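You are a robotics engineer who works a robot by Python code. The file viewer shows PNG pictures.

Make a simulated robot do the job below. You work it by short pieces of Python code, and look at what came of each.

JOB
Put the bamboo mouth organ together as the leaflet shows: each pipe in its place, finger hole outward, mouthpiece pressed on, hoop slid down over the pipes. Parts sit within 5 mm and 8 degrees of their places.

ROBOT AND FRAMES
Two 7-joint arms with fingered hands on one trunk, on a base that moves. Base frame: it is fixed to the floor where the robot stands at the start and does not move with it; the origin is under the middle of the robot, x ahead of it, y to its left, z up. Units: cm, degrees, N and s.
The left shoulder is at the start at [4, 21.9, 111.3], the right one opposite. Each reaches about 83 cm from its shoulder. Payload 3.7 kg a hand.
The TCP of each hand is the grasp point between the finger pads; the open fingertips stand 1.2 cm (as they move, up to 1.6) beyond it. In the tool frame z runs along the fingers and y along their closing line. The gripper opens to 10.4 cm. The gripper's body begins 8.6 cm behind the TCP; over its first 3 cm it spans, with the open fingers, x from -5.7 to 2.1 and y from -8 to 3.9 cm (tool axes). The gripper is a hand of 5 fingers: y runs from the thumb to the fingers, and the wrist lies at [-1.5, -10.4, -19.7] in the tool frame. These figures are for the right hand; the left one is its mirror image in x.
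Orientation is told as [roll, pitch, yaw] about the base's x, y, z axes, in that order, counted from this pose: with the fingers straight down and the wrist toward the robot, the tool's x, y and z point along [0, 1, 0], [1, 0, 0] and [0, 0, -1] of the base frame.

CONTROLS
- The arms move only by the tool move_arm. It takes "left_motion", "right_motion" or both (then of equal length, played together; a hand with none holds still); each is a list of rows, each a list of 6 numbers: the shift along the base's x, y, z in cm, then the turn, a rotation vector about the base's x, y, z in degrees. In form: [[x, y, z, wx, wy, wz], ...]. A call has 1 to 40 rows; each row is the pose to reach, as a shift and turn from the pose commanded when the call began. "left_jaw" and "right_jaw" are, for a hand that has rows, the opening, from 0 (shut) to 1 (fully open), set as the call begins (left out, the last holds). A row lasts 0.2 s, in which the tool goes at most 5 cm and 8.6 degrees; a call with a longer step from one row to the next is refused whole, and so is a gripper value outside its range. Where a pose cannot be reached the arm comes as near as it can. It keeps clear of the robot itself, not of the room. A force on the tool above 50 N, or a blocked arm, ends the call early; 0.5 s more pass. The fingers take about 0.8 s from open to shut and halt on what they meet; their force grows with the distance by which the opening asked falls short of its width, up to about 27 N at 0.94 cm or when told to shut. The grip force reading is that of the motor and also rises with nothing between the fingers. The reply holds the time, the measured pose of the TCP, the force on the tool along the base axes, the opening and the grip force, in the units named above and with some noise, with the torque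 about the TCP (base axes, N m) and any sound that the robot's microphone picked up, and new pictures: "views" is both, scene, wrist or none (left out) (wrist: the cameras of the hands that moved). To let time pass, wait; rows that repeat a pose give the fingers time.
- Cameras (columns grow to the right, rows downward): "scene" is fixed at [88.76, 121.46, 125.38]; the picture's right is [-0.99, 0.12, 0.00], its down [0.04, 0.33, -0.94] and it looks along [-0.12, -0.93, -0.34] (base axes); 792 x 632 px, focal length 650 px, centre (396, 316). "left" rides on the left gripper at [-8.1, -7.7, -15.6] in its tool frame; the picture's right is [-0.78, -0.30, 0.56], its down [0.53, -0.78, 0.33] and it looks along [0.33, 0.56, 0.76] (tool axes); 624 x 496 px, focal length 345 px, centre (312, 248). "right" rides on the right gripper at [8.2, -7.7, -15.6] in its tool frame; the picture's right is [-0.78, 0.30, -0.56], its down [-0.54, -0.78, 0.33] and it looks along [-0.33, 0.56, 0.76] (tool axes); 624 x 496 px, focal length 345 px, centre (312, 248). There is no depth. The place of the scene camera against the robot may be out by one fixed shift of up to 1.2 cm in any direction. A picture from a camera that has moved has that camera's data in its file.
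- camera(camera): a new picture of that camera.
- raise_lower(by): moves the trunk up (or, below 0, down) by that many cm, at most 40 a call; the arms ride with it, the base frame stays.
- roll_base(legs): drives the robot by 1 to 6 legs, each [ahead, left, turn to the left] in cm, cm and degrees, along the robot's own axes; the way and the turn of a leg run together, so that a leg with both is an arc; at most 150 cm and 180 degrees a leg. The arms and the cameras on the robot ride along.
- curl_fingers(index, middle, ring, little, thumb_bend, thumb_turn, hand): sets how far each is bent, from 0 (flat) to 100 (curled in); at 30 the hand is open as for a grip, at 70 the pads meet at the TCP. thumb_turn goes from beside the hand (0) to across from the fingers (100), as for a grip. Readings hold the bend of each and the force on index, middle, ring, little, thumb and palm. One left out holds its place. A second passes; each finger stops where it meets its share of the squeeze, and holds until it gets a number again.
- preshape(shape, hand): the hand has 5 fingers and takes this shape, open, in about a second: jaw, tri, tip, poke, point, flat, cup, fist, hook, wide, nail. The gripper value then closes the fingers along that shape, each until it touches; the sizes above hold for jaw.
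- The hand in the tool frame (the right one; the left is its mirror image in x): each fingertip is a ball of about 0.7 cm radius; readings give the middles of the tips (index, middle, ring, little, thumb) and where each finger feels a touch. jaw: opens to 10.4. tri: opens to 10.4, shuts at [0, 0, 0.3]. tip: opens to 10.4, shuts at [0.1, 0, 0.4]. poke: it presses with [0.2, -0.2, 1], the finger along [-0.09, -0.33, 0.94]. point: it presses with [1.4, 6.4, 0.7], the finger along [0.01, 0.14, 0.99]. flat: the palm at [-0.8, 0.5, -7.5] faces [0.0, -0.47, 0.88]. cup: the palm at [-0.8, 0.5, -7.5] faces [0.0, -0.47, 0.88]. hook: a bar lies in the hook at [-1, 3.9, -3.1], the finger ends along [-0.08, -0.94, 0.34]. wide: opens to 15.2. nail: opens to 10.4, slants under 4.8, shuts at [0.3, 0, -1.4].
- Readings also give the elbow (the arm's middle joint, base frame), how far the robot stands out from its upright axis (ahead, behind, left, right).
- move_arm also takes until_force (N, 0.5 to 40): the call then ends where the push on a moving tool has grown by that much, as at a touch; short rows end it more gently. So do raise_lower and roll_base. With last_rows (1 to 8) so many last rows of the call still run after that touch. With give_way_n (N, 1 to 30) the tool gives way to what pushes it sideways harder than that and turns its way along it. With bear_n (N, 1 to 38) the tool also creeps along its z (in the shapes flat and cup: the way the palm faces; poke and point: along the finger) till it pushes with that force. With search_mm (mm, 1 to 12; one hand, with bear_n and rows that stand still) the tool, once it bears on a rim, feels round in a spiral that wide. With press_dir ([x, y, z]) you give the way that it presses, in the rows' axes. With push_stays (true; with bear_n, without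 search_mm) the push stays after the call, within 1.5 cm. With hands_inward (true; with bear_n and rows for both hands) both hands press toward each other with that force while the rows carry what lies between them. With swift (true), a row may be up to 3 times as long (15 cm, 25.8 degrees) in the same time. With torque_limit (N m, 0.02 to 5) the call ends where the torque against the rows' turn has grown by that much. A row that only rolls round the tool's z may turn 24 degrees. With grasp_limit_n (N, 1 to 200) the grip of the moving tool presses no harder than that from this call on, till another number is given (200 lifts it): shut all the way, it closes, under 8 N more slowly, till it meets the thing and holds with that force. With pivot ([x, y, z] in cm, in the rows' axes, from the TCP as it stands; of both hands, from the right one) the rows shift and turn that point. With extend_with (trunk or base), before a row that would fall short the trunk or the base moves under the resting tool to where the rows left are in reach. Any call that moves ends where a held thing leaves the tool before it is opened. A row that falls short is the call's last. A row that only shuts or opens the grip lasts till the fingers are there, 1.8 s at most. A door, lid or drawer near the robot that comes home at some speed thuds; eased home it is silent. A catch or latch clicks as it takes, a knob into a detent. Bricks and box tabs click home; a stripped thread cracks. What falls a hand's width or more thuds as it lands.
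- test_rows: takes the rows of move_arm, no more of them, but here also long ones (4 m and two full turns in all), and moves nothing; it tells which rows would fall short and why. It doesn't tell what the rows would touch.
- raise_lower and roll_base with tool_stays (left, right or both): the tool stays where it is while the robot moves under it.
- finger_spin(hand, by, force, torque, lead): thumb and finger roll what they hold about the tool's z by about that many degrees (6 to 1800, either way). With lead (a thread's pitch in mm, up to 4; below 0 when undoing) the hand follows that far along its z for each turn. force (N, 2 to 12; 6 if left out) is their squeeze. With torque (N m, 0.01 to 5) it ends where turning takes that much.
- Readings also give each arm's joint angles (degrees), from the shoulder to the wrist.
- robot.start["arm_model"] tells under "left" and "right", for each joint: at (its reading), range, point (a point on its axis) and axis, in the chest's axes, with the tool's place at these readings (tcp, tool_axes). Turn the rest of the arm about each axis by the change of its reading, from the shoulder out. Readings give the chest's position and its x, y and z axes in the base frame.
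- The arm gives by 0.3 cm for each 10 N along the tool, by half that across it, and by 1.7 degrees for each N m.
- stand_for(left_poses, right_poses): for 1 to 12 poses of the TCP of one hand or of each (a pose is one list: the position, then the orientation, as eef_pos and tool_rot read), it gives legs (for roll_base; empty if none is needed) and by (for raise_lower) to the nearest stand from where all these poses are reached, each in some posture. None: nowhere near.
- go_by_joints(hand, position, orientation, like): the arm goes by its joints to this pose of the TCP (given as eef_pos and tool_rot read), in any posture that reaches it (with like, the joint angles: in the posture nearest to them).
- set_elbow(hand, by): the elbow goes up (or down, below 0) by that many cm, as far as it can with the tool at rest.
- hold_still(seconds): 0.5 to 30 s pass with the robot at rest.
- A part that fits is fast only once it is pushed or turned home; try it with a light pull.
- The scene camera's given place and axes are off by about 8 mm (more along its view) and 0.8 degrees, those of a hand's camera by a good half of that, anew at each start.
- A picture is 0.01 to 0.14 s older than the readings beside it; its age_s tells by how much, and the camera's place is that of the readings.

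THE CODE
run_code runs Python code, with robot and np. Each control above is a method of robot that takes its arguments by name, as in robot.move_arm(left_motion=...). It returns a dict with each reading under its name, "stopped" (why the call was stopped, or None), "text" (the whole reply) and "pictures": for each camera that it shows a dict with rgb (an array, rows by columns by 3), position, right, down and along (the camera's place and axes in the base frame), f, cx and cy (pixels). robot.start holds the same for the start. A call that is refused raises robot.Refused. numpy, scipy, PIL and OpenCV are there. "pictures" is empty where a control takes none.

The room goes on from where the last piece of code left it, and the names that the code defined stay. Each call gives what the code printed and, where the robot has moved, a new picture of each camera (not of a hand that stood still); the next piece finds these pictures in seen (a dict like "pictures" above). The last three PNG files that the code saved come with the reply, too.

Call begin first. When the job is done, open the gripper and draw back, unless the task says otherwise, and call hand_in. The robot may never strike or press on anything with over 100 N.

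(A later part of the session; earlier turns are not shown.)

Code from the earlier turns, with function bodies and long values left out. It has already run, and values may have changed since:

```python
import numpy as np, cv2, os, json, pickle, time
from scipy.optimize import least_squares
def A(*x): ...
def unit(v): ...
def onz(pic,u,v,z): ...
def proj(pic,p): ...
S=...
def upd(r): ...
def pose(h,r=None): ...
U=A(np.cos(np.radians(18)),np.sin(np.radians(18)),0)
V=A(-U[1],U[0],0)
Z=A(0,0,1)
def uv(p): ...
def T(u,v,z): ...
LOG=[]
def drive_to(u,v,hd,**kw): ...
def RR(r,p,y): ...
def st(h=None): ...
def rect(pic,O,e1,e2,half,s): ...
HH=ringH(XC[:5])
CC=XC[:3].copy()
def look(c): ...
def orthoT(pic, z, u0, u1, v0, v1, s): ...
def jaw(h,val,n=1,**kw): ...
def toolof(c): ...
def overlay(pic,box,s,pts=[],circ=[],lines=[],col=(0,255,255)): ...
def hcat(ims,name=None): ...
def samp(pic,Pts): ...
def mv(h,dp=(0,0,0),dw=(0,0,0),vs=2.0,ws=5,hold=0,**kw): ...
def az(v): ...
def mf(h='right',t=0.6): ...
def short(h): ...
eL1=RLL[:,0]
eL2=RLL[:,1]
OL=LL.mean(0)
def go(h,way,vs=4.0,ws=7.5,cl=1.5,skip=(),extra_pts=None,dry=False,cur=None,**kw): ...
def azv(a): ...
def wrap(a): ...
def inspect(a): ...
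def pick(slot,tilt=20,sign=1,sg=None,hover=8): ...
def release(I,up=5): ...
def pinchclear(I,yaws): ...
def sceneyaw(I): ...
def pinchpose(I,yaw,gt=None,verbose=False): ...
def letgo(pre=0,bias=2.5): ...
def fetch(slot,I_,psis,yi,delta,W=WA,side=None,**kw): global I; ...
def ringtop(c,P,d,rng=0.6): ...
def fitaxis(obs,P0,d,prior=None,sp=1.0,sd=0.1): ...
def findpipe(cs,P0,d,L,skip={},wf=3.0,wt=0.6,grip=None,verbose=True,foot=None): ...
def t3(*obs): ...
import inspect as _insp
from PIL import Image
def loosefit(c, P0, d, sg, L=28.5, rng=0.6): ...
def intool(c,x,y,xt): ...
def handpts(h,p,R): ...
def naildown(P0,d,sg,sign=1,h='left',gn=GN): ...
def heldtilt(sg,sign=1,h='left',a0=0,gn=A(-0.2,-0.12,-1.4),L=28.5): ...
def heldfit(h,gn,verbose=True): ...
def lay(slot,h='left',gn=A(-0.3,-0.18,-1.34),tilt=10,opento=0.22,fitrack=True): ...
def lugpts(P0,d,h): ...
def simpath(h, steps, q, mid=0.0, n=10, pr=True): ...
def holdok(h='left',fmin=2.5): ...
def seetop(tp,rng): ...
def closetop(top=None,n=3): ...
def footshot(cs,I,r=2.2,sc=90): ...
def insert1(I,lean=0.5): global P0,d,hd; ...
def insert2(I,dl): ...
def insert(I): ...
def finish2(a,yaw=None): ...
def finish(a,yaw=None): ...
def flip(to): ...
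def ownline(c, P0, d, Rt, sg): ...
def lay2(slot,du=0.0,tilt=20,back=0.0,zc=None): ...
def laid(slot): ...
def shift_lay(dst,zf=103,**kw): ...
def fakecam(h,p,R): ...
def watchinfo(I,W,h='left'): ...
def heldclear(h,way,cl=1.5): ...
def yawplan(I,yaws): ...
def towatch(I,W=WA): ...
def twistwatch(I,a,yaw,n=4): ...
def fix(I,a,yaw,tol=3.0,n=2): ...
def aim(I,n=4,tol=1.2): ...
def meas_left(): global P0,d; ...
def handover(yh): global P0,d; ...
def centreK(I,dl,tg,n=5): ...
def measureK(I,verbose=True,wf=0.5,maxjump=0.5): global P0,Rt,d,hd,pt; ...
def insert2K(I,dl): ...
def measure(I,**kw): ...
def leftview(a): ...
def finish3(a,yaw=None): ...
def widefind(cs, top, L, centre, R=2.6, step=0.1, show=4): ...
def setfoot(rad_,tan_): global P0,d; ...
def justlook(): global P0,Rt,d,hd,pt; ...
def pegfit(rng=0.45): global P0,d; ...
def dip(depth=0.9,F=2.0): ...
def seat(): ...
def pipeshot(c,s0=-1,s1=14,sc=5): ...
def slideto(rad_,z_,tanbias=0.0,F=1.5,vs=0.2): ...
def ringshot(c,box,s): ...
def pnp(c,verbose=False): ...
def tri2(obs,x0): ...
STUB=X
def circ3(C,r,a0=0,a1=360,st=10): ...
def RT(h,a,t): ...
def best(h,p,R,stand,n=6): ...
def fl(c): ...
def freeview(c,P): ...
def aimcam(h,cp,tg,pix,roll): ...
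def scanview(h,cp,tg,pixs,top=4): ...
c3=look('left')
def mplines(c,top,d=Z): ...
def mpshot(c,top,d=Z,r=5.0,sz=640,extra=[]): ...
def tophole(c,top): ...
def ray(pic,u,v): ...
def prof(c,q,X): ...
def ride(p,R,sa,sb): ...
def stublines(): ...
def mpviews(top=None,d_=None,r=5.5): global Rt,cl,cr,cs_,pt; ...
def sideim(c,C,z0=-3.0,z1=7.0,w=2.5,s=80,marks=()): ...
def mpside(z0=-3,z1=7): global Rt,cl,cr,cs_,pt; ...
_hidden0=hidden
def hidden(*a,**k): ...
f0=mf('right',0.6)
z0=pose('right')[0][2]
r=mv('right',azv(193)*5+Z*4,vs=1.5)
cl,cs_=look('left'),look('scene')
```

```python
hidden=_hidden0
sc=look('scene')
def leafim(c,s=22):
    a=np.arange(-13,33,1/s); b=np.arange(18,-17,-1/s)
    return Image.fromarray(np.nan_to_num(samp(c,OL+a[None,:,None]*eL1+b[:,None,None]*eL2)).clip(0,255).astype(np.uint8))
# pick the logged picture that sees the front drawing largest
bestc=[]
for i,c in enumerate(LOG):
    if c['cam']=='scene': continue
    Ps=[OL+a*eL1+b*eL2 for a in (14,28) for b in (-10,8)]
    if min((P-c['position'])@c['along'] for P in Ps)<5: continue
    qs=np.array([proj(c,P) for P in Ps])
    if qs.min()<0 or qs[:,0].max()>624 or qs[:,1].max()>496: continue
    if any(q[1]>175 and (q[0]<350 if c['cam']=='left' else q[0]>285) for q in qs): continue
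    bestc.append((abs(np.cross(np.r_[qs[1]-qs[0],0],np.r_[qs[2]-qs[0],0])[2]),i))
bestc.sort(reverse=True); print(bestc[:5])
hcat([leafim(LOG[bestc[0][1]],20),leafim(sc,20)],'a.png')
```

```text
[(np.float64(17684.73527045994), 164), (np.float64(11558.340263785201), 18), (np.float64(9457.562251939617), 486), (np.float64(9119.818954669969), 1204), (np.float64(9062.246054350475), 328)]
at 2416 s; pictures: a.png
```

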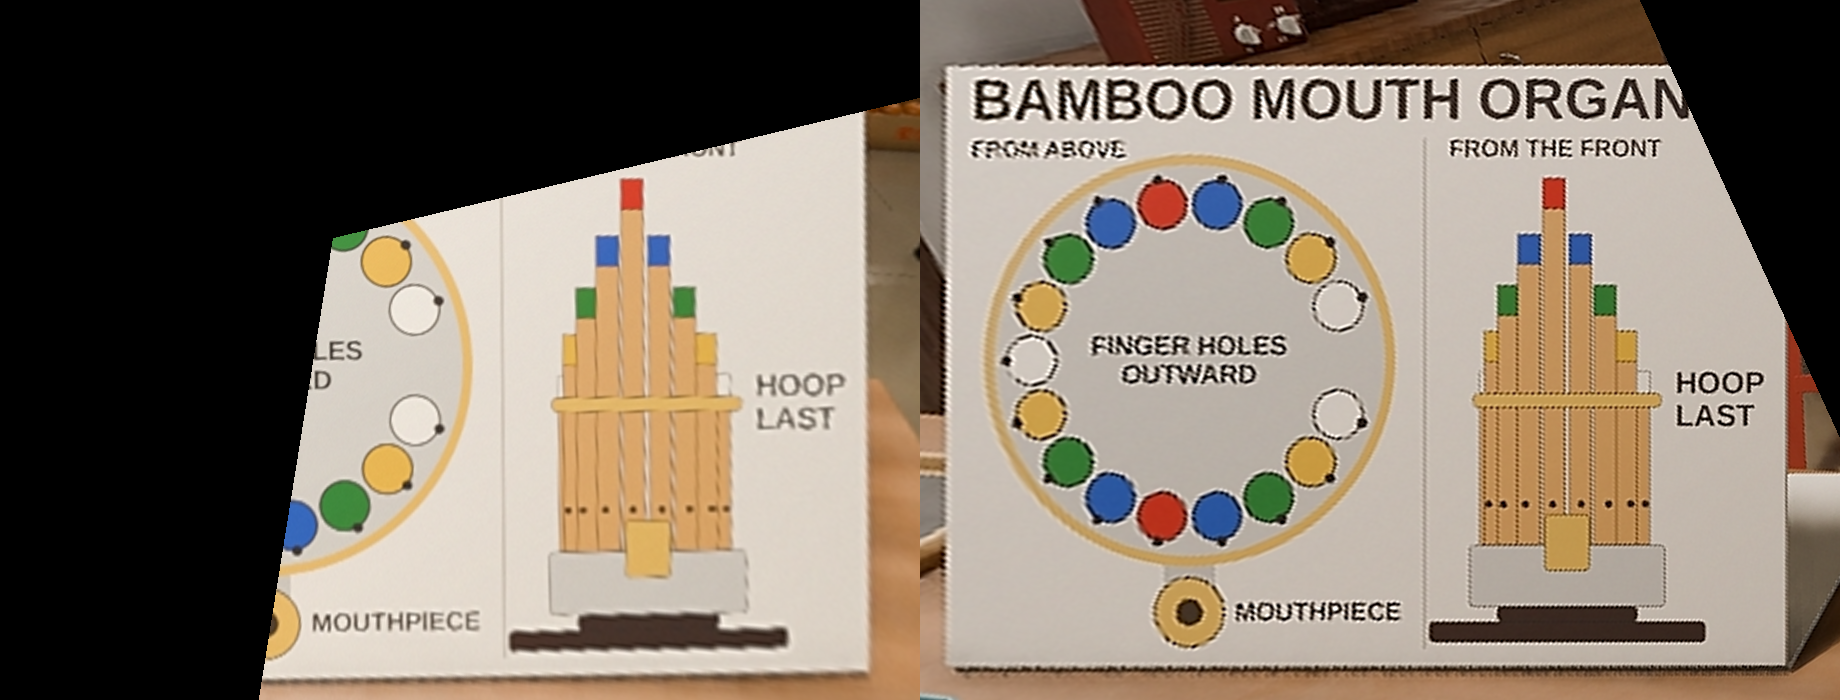

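```python
print('pick')
for stand in ((147,-38,180,112),(147,-25,180,108),(147,-38,180,104),(150,-25,160,108),(150,-38,160,108),(150,-30,200,108)):
    for t in (30,): print(stand,t,best('left',T(75.7,-44.7,83.5),RT('left',-90,t),stand))
print('place')
for stand in ((146,9,180,122.8),(146,25,180,122.8),(150,35,180,122.8),(155,20,180,122.8)):
    for a in (90,104,125):
        print(stand,a,[best('left',CC*A(1,1,0)+azv(a)*6.3+Z*z,RT('left',a-180,30),stand,n=4) for z in (130,105.6)])
```

```text
pick
(147, -38, 180, 112) 30 (39, [75, 16, -82, 42, 87, -36, 31])
(147, -25, 180, 108) 30 (41, [75, 29, -71, 43, 94, -46, 14])
(147, -38, 180, 104) 30 (42, [82, 19, -81, 49, 85, -44, 37])
(150, -25, 160, 108) 30 (59, [70, 61, -73, 61, 98, -40, 21])
(150, -38, 160, 108) 30 (63, [58, 44, -47, 66, 63, -52, 41])
(150, -30, 200, 108) 30 None
place
(146, 9, 180, 122.8) 90 [(26, [119, 3, -82, 78, -97, 72, -88]), (29, [88, 6, -90, 95, -133, 66, -71])]
(146, 9, 180, 122.8) 104 [(22, [125, -1, -86, 81, 82, -79, 111]), (23, [87, 0, -89, 98, -138, 82, -56])]
(146, 9, 180, 122.8) 125 [(12, [132, -11, -90, 75, 86, -91, 131]), (12, [90, -11, -91, 92, 44, -100, 145])]
(146, 25, 180, 122.8) 90 [(46, [121, 30, -86, 98, 91, -69, 85]), (29, [63, 29, -60, 115, 44, -78, 84])]
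(146, 25, 180, 122.8) 104 [(41, [129, 28, -92, 103, 88, -73, 106]), (23, [65, 26, -65, 121, 34, -91, 103])]
(146, 25, 180, 122.8) 125 [None, None]
(150, 35, 180, 122.8) 90 [(43, [114, 42, -79, 94, 93, -72, 68]), (33, [59, 42, -51, 111, 55, -70, 68])]
(150, 35, 180, 122.8) 104 [(36, [117, 41, -80, 102, -96, 79, -91]), (25, [58, 40, -53, 119, 42, -81, 88])]
(150, 35, 180, 122.8) 125 [(26, [127, 34, -89, 107, 81, -89, 118]), (9, [56, 29, -54, 125, 25, -106, 107])]
(155, 20, 180, 122.8) 90 [(37, [110, 14, -76, 72, 82, -73, 72]), (44, [92, 21, -94, 89, 60, -50, 91])]
(155, 20, 180, 122.8) 104 [(37, [116, 14, -83, 79, -101, 76, -87]), (40, [98, 17, -102, 96, 52, -60, 118])]
(155, 20, 180, 122.8) 125 [(29, [125, 6, -92, 80, 80, -86, 119]), (31, [100, 8, -103, 97, -128, 80, -38])]
at 2416 s; pictures: none, as the robot has not moved
```

```python
p0,Ra=pose('left'); go('left',[(p0-V*10+Z*5,Ra),(T(101,-12,106),RR(10,0,-50))],vs=3,ws=6)
p0,Ra=pose('right'); go('right',[(T(116,40,108),RR(30,0,-60))],vs=2,ws=4); st()
drive_to(150,-27,162); st()
```

```text
left uv [101.31 -11.95 106.02] rpy [  9.9  -0.5 -50.2] F [0.3 0.1 0.3] op 3.54 q [ 82  48 -55 110  70 -89  21] elb [115. -44. 111.]
right uv [115.87  40.13 108.  ] rpy [ 30.2   0.  -60. ] F [ 0.3  0.  -0.6] op 3.88 q [109  75 -91 110  68 -71  90] elb [159.  44. 117.]
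base uv [150.32 -26.12] head-18 161.8 chest [149.93 -26.47 113.44] 161.59 out [56.3, 36.2, 51.9, 58.7] trunk [-37.1, 10.0]
left uv [ 96.52 -28.19 106.04] rpy [  9.9  -0.5 -50.2] F [-0.4  0.4  1.2] op 3.54 q [ 82  48 -55 110  70 -89  21] elb [111. -60. 111.]
right uv [111.25  23.86 108.11] rpy [ 30.2   0.  -60. ] F [-0.4 -0.2 -0.3] op 3.88 q [109  75 -91 110  68 -71  90] elb [154.  27. 117.]
at 2423 s; pictures: scene, right, left
```

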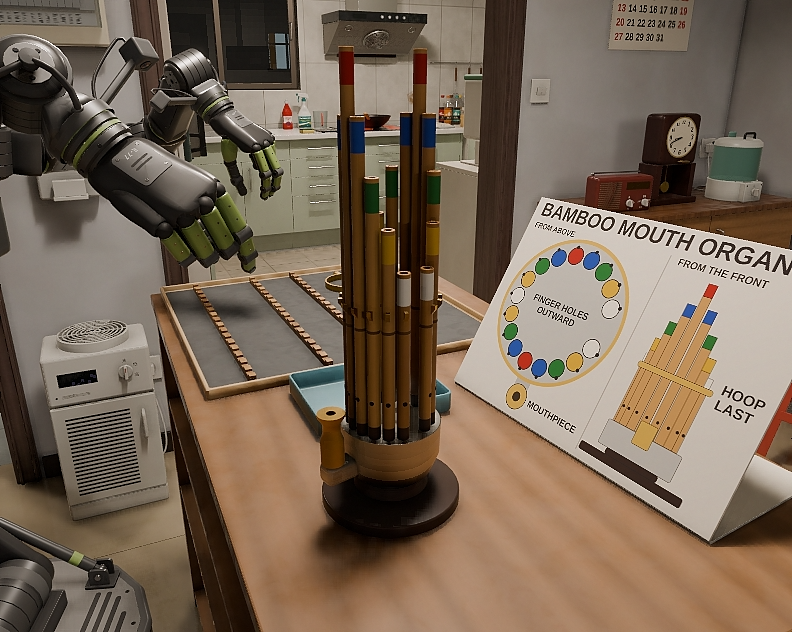

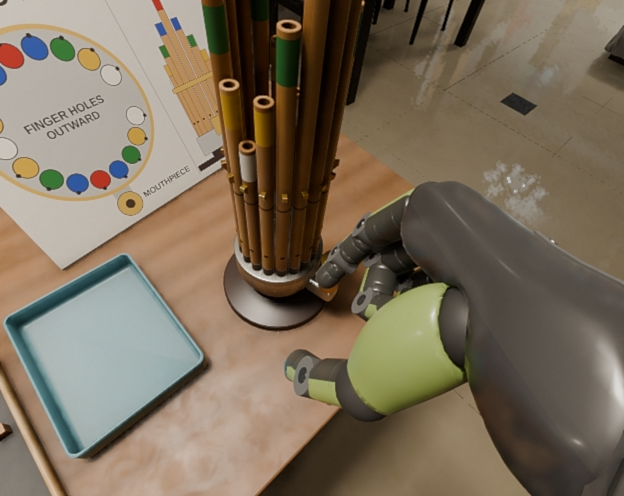

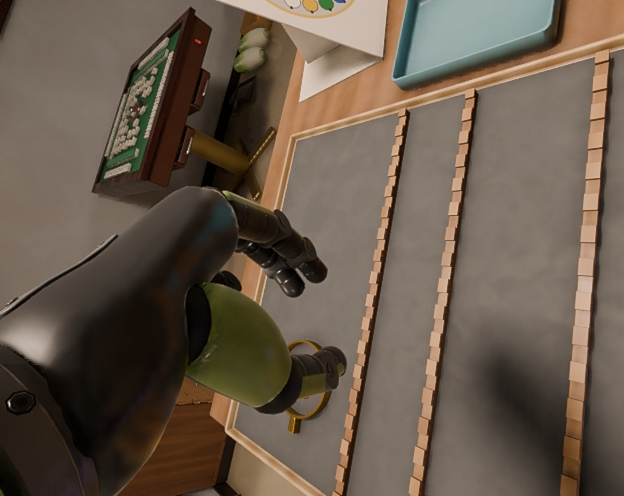

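```python
r=upd(robot.preshape(shape='tip',hand='left')); jaw('left',0.33,n=3)
Rh=RT('left',-90,30)
go('left',[(T(88,-42,102),RR(-10,0,-20)),(T(75.7,-44.7,83.5)-Rh[:,2]*7,Rh)],vs=3,ws=6); st('left'); mf('left',0.5)
c1=look('left'); Image.fromarray(c1['rgb']).resize((1248,992),Image.LANCZOS).save('a.png'); print(short('left'))
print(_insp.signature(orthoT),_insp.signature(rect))
o=scanview('right',T(96,-28,95),T(75.4,-40,83.5),[(200,110),(300,80),(150,200),(120,350)],top=6)
```

```text
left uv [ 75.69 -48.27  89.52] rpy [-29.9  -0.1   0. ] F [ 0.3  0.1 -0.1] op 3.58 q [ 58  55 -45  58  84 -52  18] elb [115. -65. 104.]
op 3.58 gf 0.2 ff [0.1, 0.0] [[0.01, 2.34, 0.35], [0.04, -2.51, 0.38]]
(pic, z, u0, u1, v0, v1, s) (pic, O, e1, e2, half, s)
at 2430 s; pictures: scene, left, a.png
```

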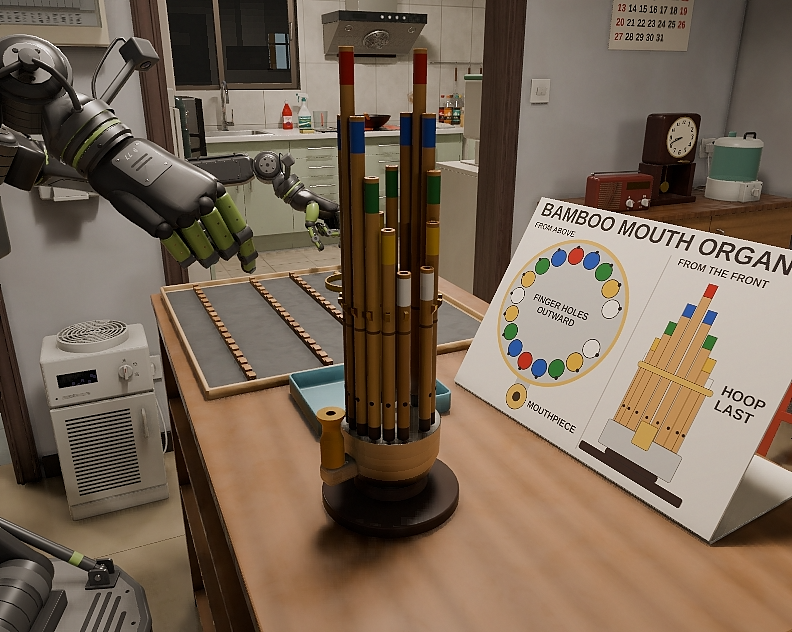

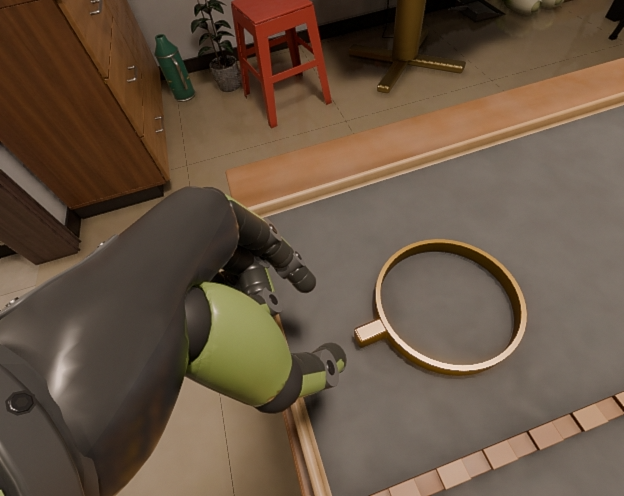

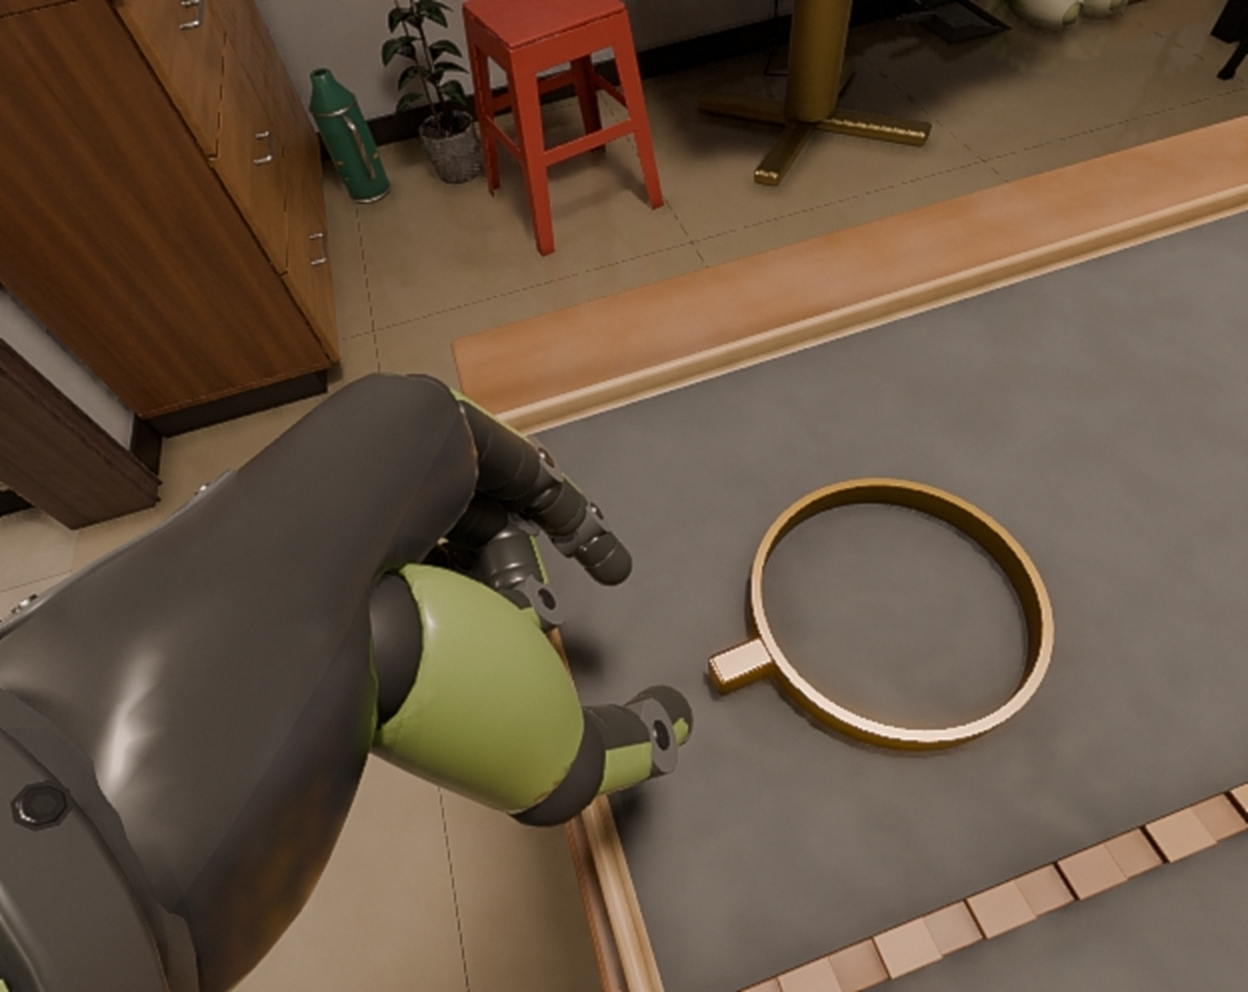

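```python
cside=[c for c in LOG[-80:] if c['cam']=='left' and np.linalg.norm(c['position']-T(91,-47,93.5))<1.5][-1]; HC1=c1
def hooplines(C,n,t,ri,ro,H,tw=0.5,tl=2.0,th=1.2):
    # C: centre of top face, n: up axis, t: unit vector toward the tab
    b=np.cross(n,t); cir=lambda r,h:[C+h*n+r*(np.cos(a)*t+np.sin(a)*b) for a in np.linspace(0,6.2832,73)]
    tb=lambda h:[C+h*n+t*x+b*y for x,y in ((ro,tw),(ro+tl,tw),(ro+tl,-tw),(ro,-tw))]
    return [cir(ri,0),cir(ro,0),cir(ri,-H),cir(ro,-H),tb(th-H),tb(-H)]
def circedges(c,C,n,t,r,angs,rng=0.25,pol=0):
    b=np.cross(n,t); out=[]; rr=np.arange(r-rng-0.1,r+rng+0.1,0.01)
    for a in angs:
        aa=np.radians(a+np.linspace(-2,2,5)); D_=np.cos(aa)[:,None]*t+np.sin(aa)[:,None]*b
        pr=samp(c,C+rr[None,:,None]*D_[:,None,:])
        if np.isnan(pr).any(): continue
        pr=np.sqrt(pr.clip(0,255)+5).mean(0); g=cv2.GaussianBlur(np.gradient(pr,axis=0),(1,0),sigmaX=0.01,sigmaY=3)
        s=np.linalg.norm(g,axis=1) if pol==0 else pol*g[:,0]; s[:10]=0; s[-10:]=0; k=int(np.argmax(s))
        if 10<k<len(rr)-11: out.append((a,rr[k],s[k]*10,proj(c,C+rr[k]*D_[2])))
    return out
im=rect(c1,T(75.4,-39.5,83.75),V,U,7.5,70); Image.fromarray(im).save('a.png')
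hcat([overlay(cside,(280,0,460,170),6,lines=hooplines(T(75.4,-38.5,83.75),Z,unit(-V+0.04*U),4.85,5.15,1.2))],'b.png')
```

```text
at 2430 s; pictures: a.png, b.png
```

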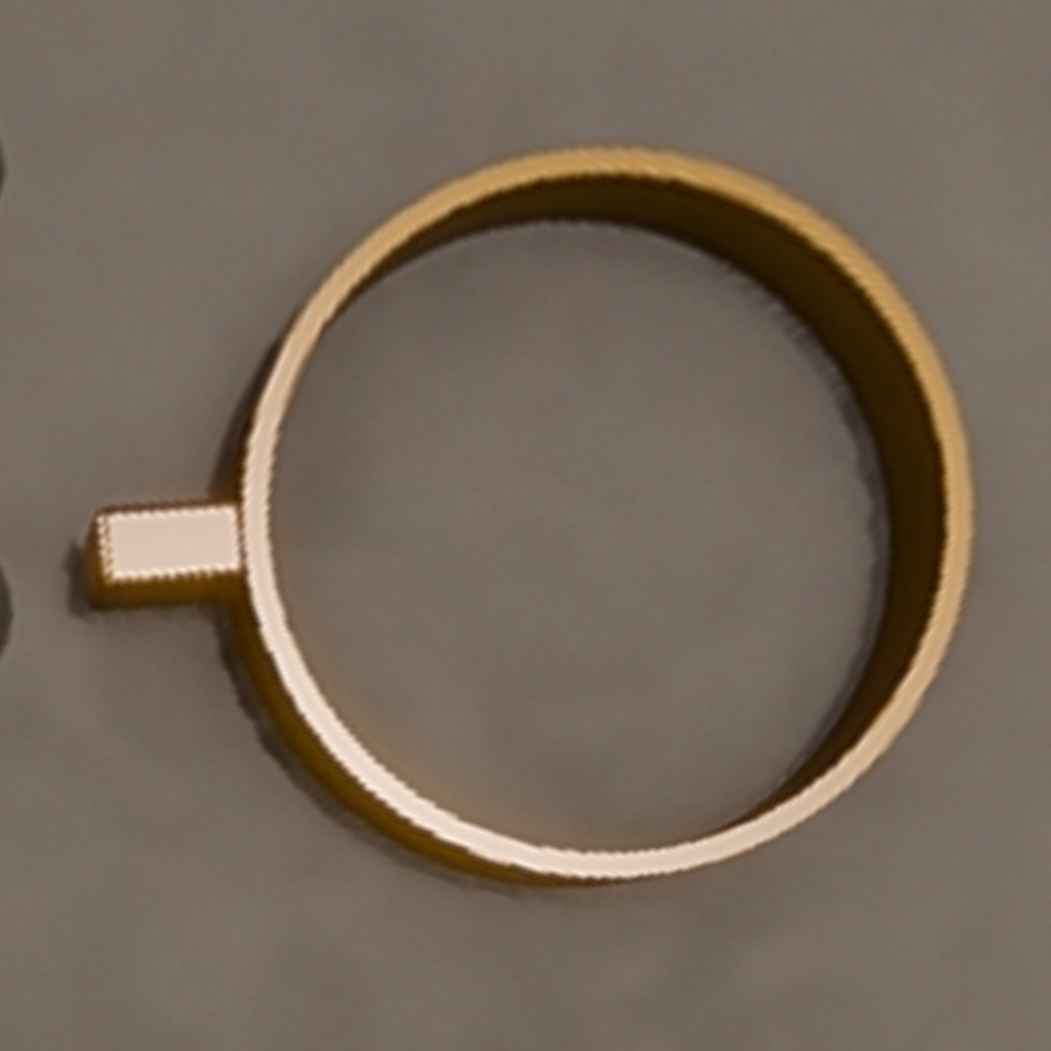

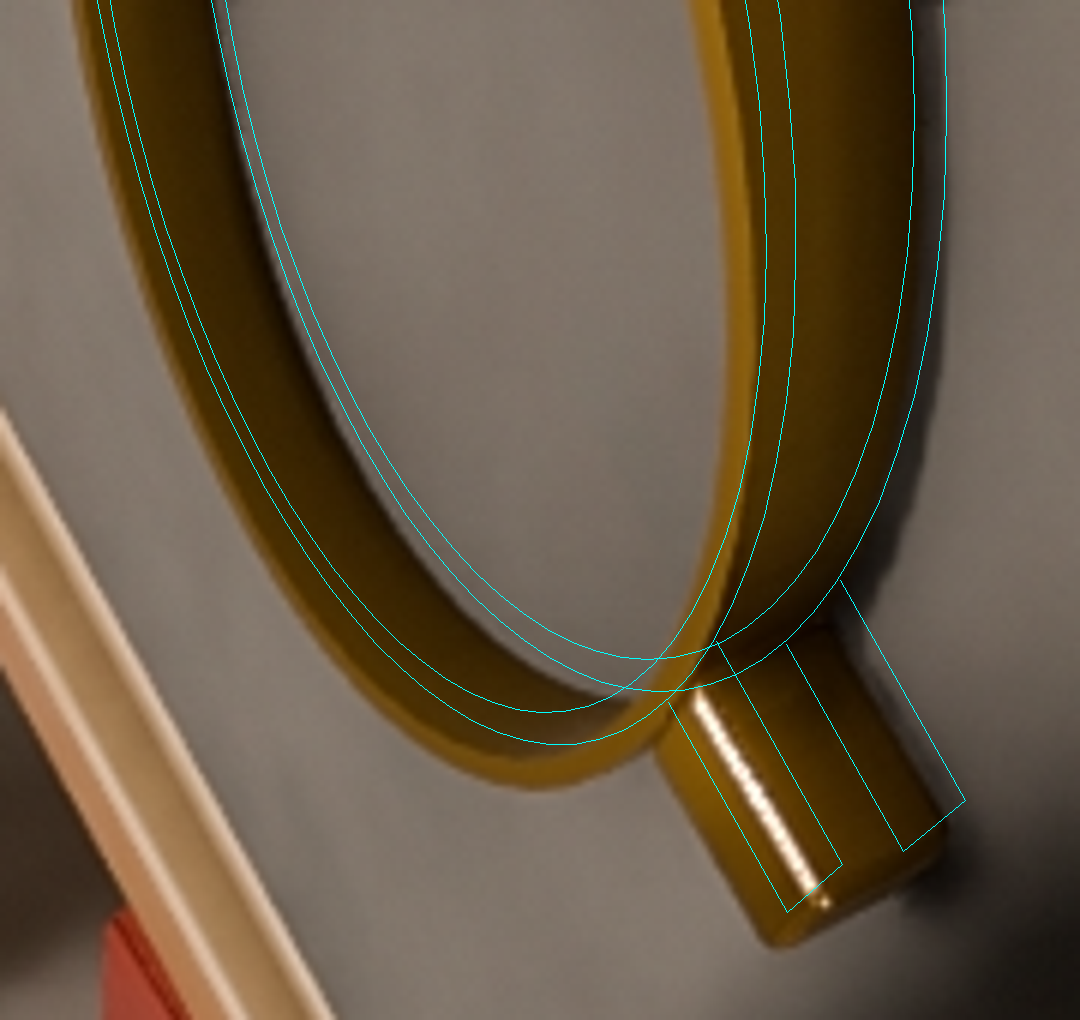

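```python
rc=[c for c in LOG[-90:] if c['cam']=='right' and uv(c['position'])[1]<-15 and uv(c['position'])[0]<105]
print([(uv(c['position']).round(0).tolist()) for c in rc])
HV=[HC1,c3,rc[3]]
t0=unit(-V+0.05*U); C=T(75.3,-38.42,83.95); ri,ro,H=4.8,5.2,1.4
def visang(c,C,t,near):
    a0=np.degrees(np.arctan2((c['position']-C)@np.cross(Z,t),(c['position']-C)@t)); return a0+(0 if near else 180)
for it,rng in enumerate((0.3,0.18,0.12)):
    obs=[]
    for k,c in enumerate(HV):
        al=[a for a in range(15,346,6)]
        for nm,r,h,angs,pol in (('ro',ro,0,al,0),('ri',ri,0,al,0),('rib',ri,-H,visang(c,C,t0,False)+np.arange(-45,46,6),-1),('rob',ro,-H,[a for a in visang(c,C,t0,True)+np.arange(-40,41,6) if abs(wrap(a))>20],1)):
            obs+=[(k,nm,e[3]) for e in circedges(c,C+h*Z,Z,t0,r,angs,rng,pol) if e[2]>0.5]
    def f(z):
        out=[]
        for k,nm,q in obs:
            c=HV[k]; Cc=z[:3]+(z[7+3*(k-1):10+3*(k-1)] if k else 0); h=0 if nm in('ro','ri') else -z[5]; P=onz(c,q[0],q[1],Cc[2]+h)
            out.append((np.linalg.norm((P-Cc)[:2])-{'ri':z[3],'ro':z[4],'rib':z[6],'rob':z[4]}[nm])/0.03)
        return np.r_[out,z[7:]/0.03]
    so=least_squares(f,np.r_[C,ri,ro,H,ri,np.zeros(6)],loss='cauchy'); z=so.x; C=z[:3]; ri,ro,H=z[3:6]; print(len(obs),uv(C),z[3:].round(2),np.median(abs(so.fun)))
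hcat([overlay(HC1,(340,225,540,390),5,lines=hooplines(C,Z,t0,ri,ro,H)),overlay(c3,(490,60,624,330),3,lines=hooplines(C+z[7:10],Z,t0,ri,ro,H))],'a.png')
```

```text
[[94.0, -24.0, 114.0], [94.0, -24.0, 114.0], [94.0, -24.0, 114.0], [89.0, -28.0, 107.0], [89.0, -28.0, 107.0], [89.0, -28.0, 107.0], [89.0, -28.0, 107.0], [87.0, -30.0, 105.0], [86.0, -31.0, 103.0], [86.0, -31.0, 103.0], [86.0, -31.0, 104.0], [86.0, -31.0, 110.0]]
250 [ 75.3  -38.42  83.94] [ 4.81  5.16  1.36  4.85  0.05 -0.08  0.01  0.17  0.02 -0.28] 0.38787869070618564
234 [ 75.29 -38.42  83.93] [ 4.82  5.16  1.36  4.85  0.04 -0.06  0.02  0.21  0.02 -0.  ] 0.47884525220595425
233 [ 75.3  -38.43  83.96] [ 4.81  5.16  1.36  4.85  0.05 -0.05  0.01  0.04  0.01 -0.  ] 0.41765716317693585
at 2430 s; pictures: a.png
```

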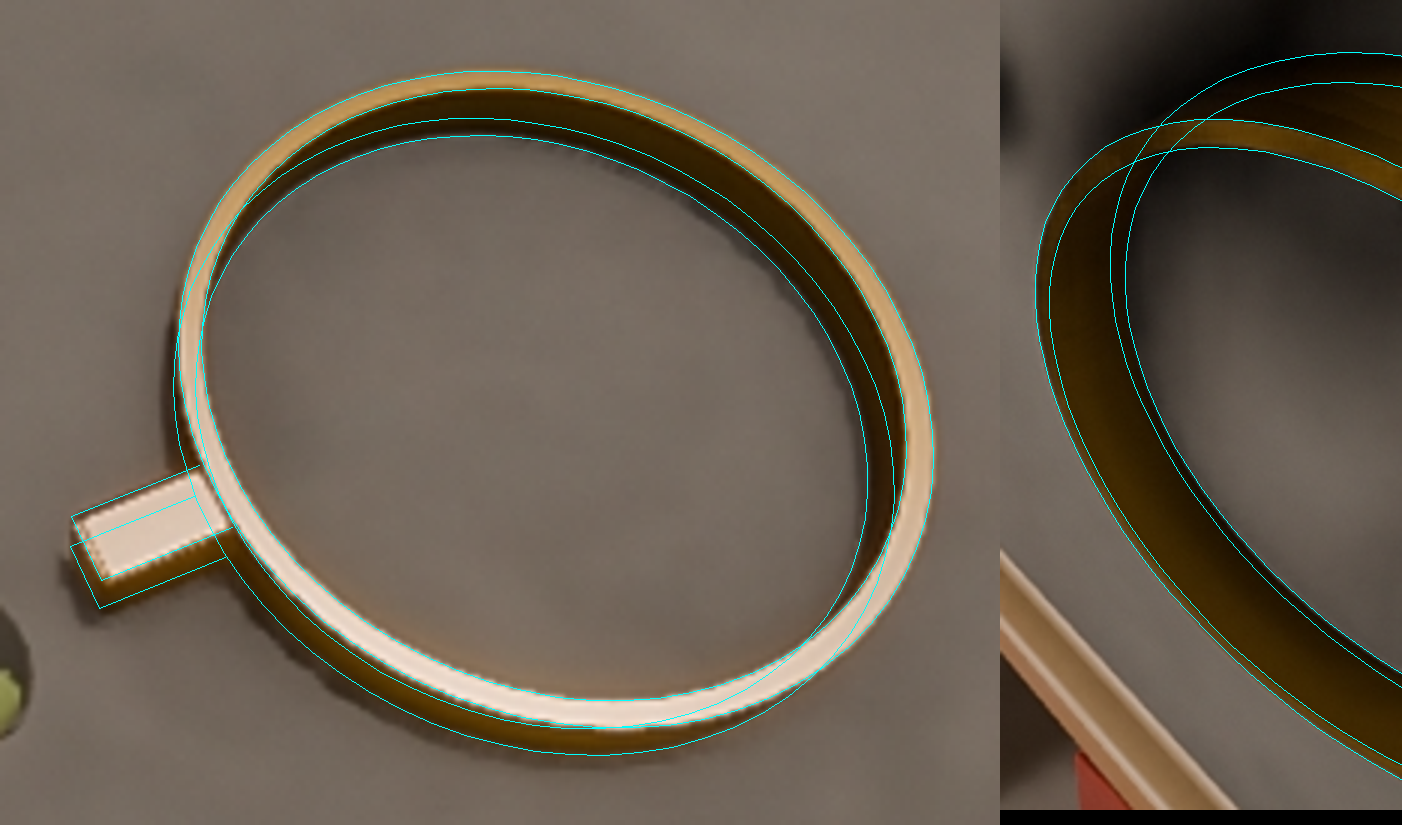

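```python
RI,RO,HHT=4.82,5.16,1.38; HC=C.copy(); HT=unit(-V+0.071*U); print('Rs',np.linalg.norm((HH-CC)[:,:2],axis=1).mean())
def hoopfit(cs,C,n,t,rngs=(0.3,0.15),free=5,pr=True,skipang=(),wprior=None):
    for rng in rngs:
        obs=[]
        for k,c in enumerate(cs):
            b=np.cross(n,t); a0=np.degrees(np.arctan2((c['position']-C)@b,(c['position']-C)@t))
            ok=lambda L:[a for a in L if abs(wrap(a))>22 and not any(abs(wrap(a-s))<w for s,w in skipang)]
            al=ok(range(0,360,5))
            for nm,r,h,angs,pol in (('ro',RO,0,al,0),('ri',RI,0,al,0),('rib',RI+0.03,-HHT,ok(a0+180+np.arange(-45,46,6)),0),('rob',RO,-HHT,ok(a0+np.arange(-40,41,6)),0)):
                obs+=[(k,r,h,e[3]) for e in circedges(c,C+h*n,n,t,r,angs,rng,pol) if e[2]>0.5]
        b=np.cross(n,t); rays=[ray(cs[k],*q) for k,r,h,q in obs]; O_=np.array([x[0] for x in rays]); D_=np.array([x[1] for x in rays]); r_=np.array([o[1] for o in obs]); h_=np.array([o[2] for o in obs])
        def mk(z):
            z=np.r_[z,np.zeros(5-len(z))]; return C+z[0]*t+z[1]*b+z[2]*n,unit(n+np.radians(z[3])*t+np.radians(z[4])*b)
        def f(z):
            C2,n2=mk(z); s=((C2+h_[:,None]*n2-O_)@n2)/(D_@n2); P=O_+s[:,None]*D_-(C2+h_[:,None]*n2); return (np.linalg.norm(P,axis=1)-r_)/0.03
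        so=least_squares(f,np.zeros(free),loss='cauchy'); C,n=mk(so.x); t=unit(t-n*(t@n))
    if pr: print('hoop',uv(C).round(2),'tilt uv',(uv(n)[:2]*57.3).round(1),'inl %d/%d'%((abs(so.fun)<1.5).sum(),len(obs)))
    return C,n,t
GH=A(0.0,-0.08,0.35); Rh=RT('left',az(-HT),30)
def tabpt(C): return C+HT*(RO+1.12)-Z*0.52
go('left',[(tabpt(HC)-Rh@GH-Rh[:,2]*2.2,Rh)],vs=1,ws=2,cl=-2.5); mf('left',0.5)
c=look('left'); pt,Rt=toolof(c); C1,n1,t1=hoopfit([c],HC,Z,HT,free=2); hoopfit([c],HC,Z,HT); e=Rt.T@(tabpt(C1)-pt)-GH; print(e)
hcat([overlay(c,(270,210,560,420),4,pts=[tabpt(C1)],lines=hooplines(C1,Z,HT,RI,RO,HHT,0.53,2.05,HHT))],'a.png')
```

```text
Rs 4.09035867512908
hoop [ 75.34 -38.4   83.96] tilt uv [0. 0.] inl 148/152
hoop [ 75.31 -38.36  83.87] tilt uv [ 0.2 -0.1] inl 152/152
[-0.12  0.01  2.2 ]
at 2431 s; pictures: scene, left, a.png
```

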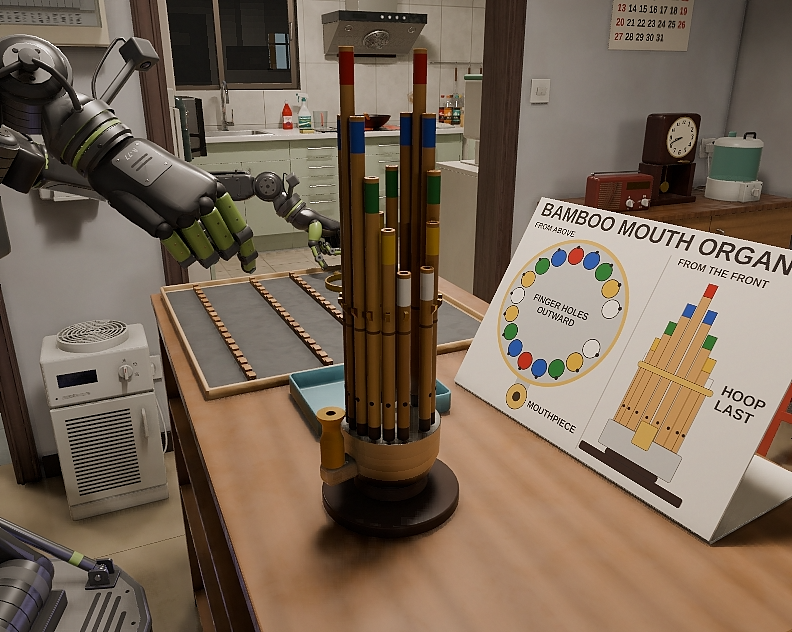

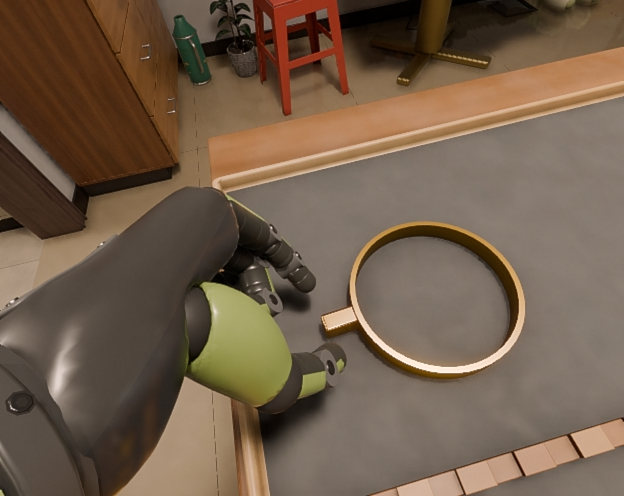

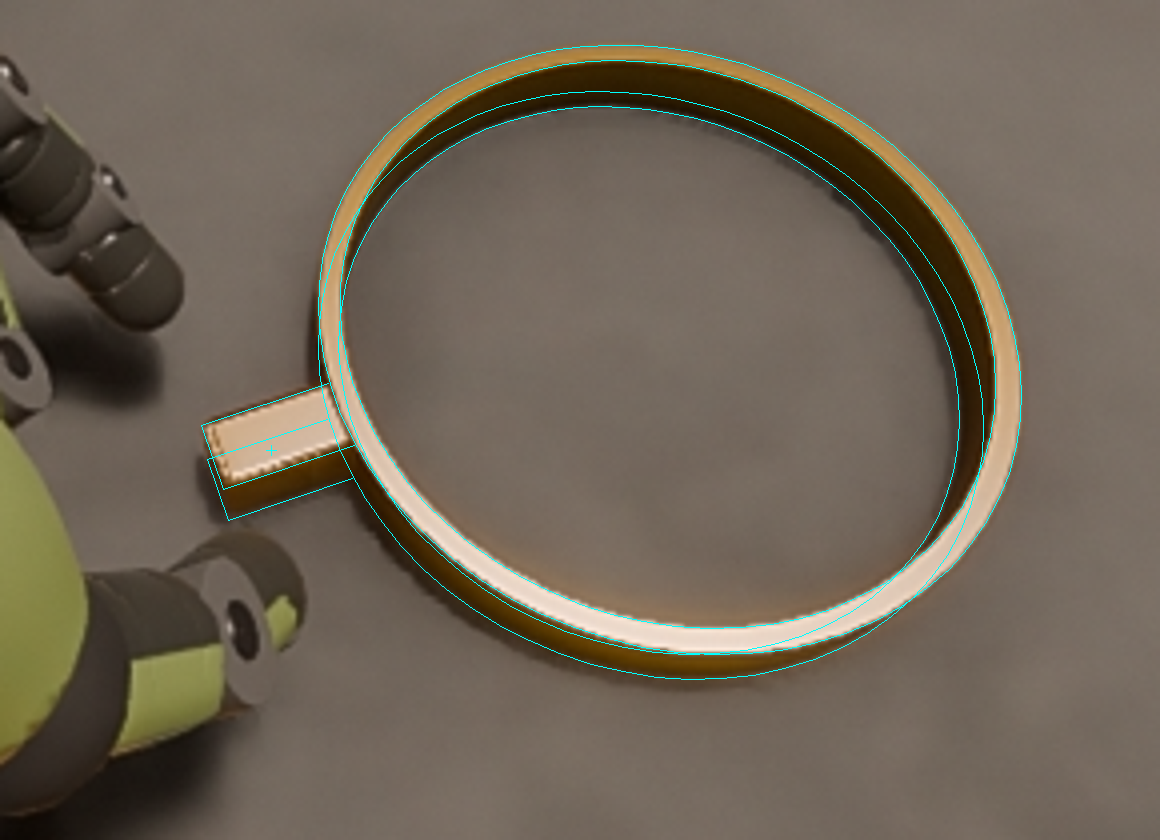

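```python
jaw('left',0.22,n=2); f0=mf('left',0.6)
r=mv('left',Rt@A(e[0],e[1],0.8),vs=0.4,hold=1); r=mv('left',Rt@A(0,0,e[2]-0.8),vs=0.2,until_force=1.5,hold=2); print(r['stopped'],mf('left',0.6)-f0,short('left'))
c=look('left'); pt,Rt=toolof(c); C1,n1,t1=hoopfit([c],C1,Z,HT,free=3); e=Rt.T@(tabpt(C1)-pt)-GH; print(e,uv(pt+Rt@GH))
hcat([overlay(c,(270,210,560,420),4,pts=[tabpt(C1)],lines=hooplines(C1,Z,HT,RI,RO,HHT,0.53,2.05,HHT))],'a.png')
```

```text
None [-0.24 -0.4   0.92] op 2.44 gf 0.0 ff [0.0, 0.4] [[-0.04, 1.84, 0.29], [-0.02, -1.92, 0.35]]
hoop [ 75.26 -38.37  84.  ] tilt uv [0. 0.] inl 153/153
[0.11 0.   0.1 ] [ 75.7  -44.59  83.61]
at 2437 s; pictures: scene, left, a.png
```

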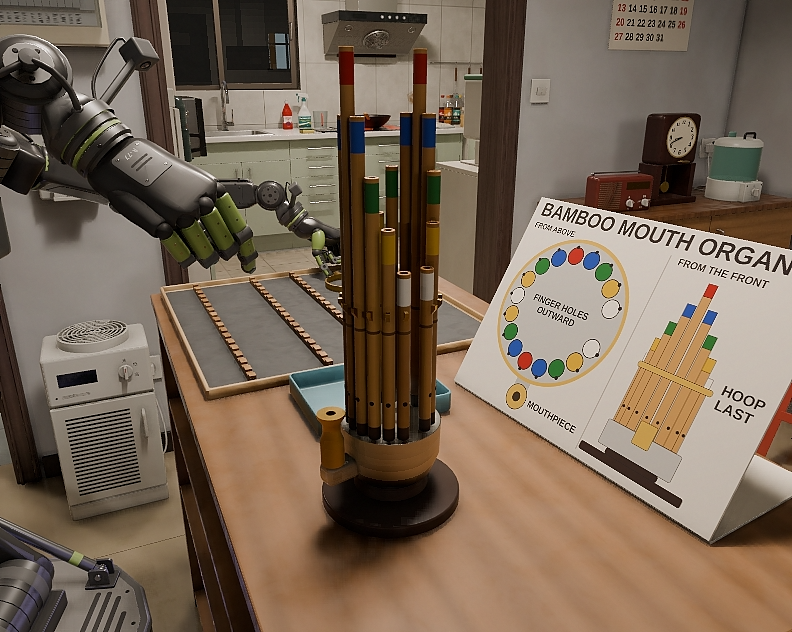

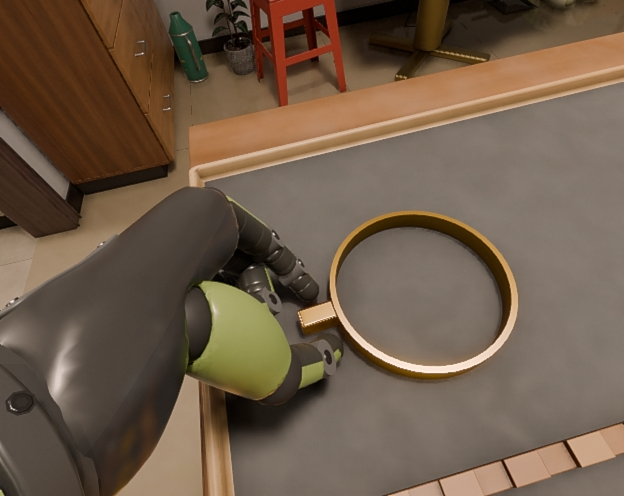

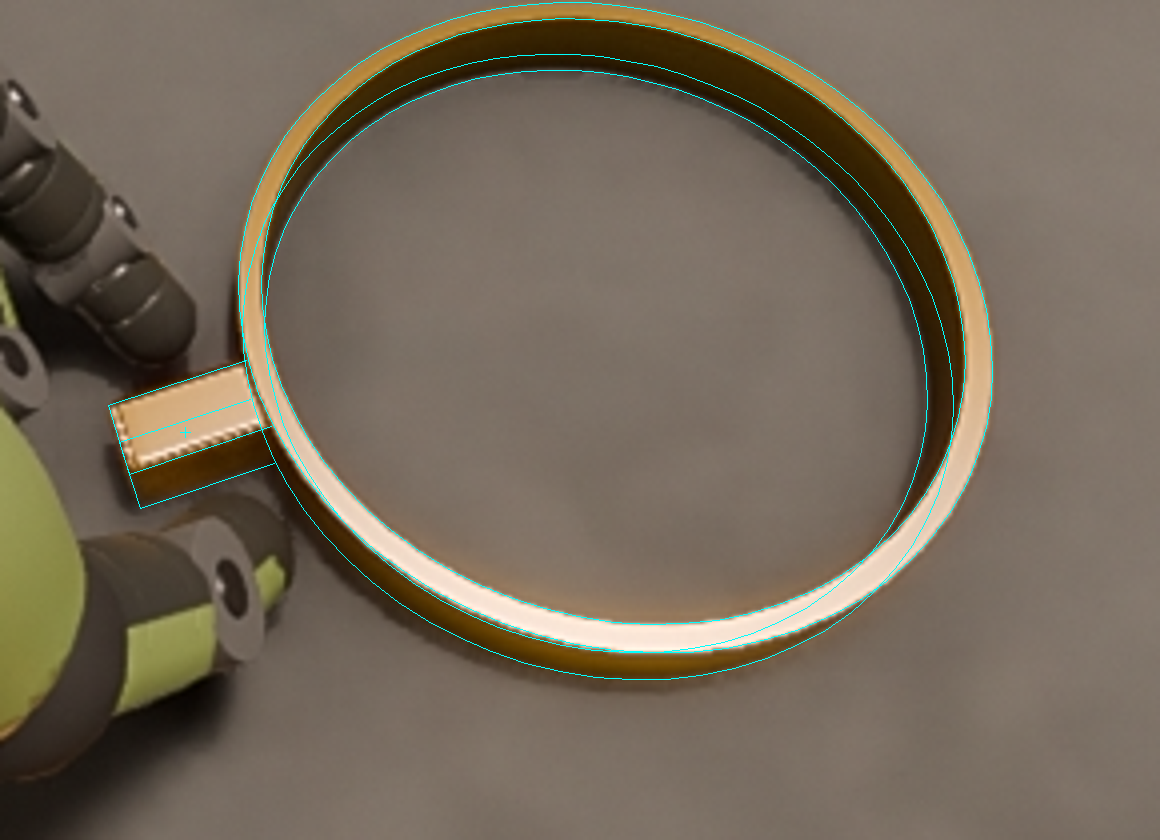

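```python
jaw('left',0,n=3,grasp_limit_n=6); print(short('left'),mf('left',0.6)-f0,S['last'].get('left_touch'))
c=look('left'); C1,n1,t1=hoopfit([c],C1,Z,HT)
jaw('left',0,n=3,grasp_limit_n=16); print(short('left'),mf('left',0.6)-f0)
c=look('left'); pt,Rt=toolof(c); C1,n1,t1=hoopfit([c],C1,n1,t1); print(Rt.T@(tabpt(C1)-pt))
print([l for l in S['last']['text'].split('\n') if l.startswith('left')])
hcat([overlay(c,(270,200,560,410),4,pts=[tabpt(C1)],lines=hooplines(C1,n1,t1,RI,RO,HHT,0.53,2.05,HHT))],'a.png')
```

```text
op 0.88 gf 2.8 ff [3.4, 4.4] [[-0.11, 1.19, 0.45], [0.01, -1.12, 0.28]] [-0.4  -1.05  0.84] [[-0.07, 0.64, 0.37], None, None, None, [0.12, -0.77, 0.56]]
hoop [ 75.33 -38.25  84.01] tilt uv [ 0.2 -0.1] inl 153/153
op 0.57 gf 7.1 ff [7.0, 7.7] [[-0.16, 1.15, 0.36], [0.01, -1.12, 0.28]] [ 0.18 -0.91  1.67]
hoop [ 75.38 -38.25  83.95] tilt uv [ 0.4 -0.1] inl 153/153
[ 0.11 -0.06  0.51]
['left_eef_pos: [85.89, -19.07, 83.98]', 'left_tool_rot: [-30.1, 0.3, -157.8]', 'left_contact_force: [0.7, -0.5, 1.5]', 'left_mean force: [0.25, -0.52, 1.45]', 'left_torque: [0.03, 0.0, -0.03]', 'left_opening: 0.56', 'left_grasp_force: 6.8', 'left_shape: tip', 'left_bend: [66.0, 100.0, 100.0, 100.0, 69.0, 100.0]', 'left_finger forces: [7.2, 0.0, 0.0, 0.1, 7.9, 0.0]', 'left_fingertips: [[-0.16, 1.15, 0.36], [0.78, -0.25, -5.75], [2.5, -0.46, -6.45], [3.76, -0.49, -7.05], [0.01, -1.12, 0.28]]', 'left_touch: [[-0.04, 0.68, 0.31], -, -, -, [-0.01, -0.65, 0.43]]', 'left_joint angles: [53.3, 51.4, -47.7, 60.4, 75.8, -44.1, 29.3]', 'left_elbow: [128.73, -24.2, 101.82]']
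at 2442 s; pictures: scene, left, a.png
```

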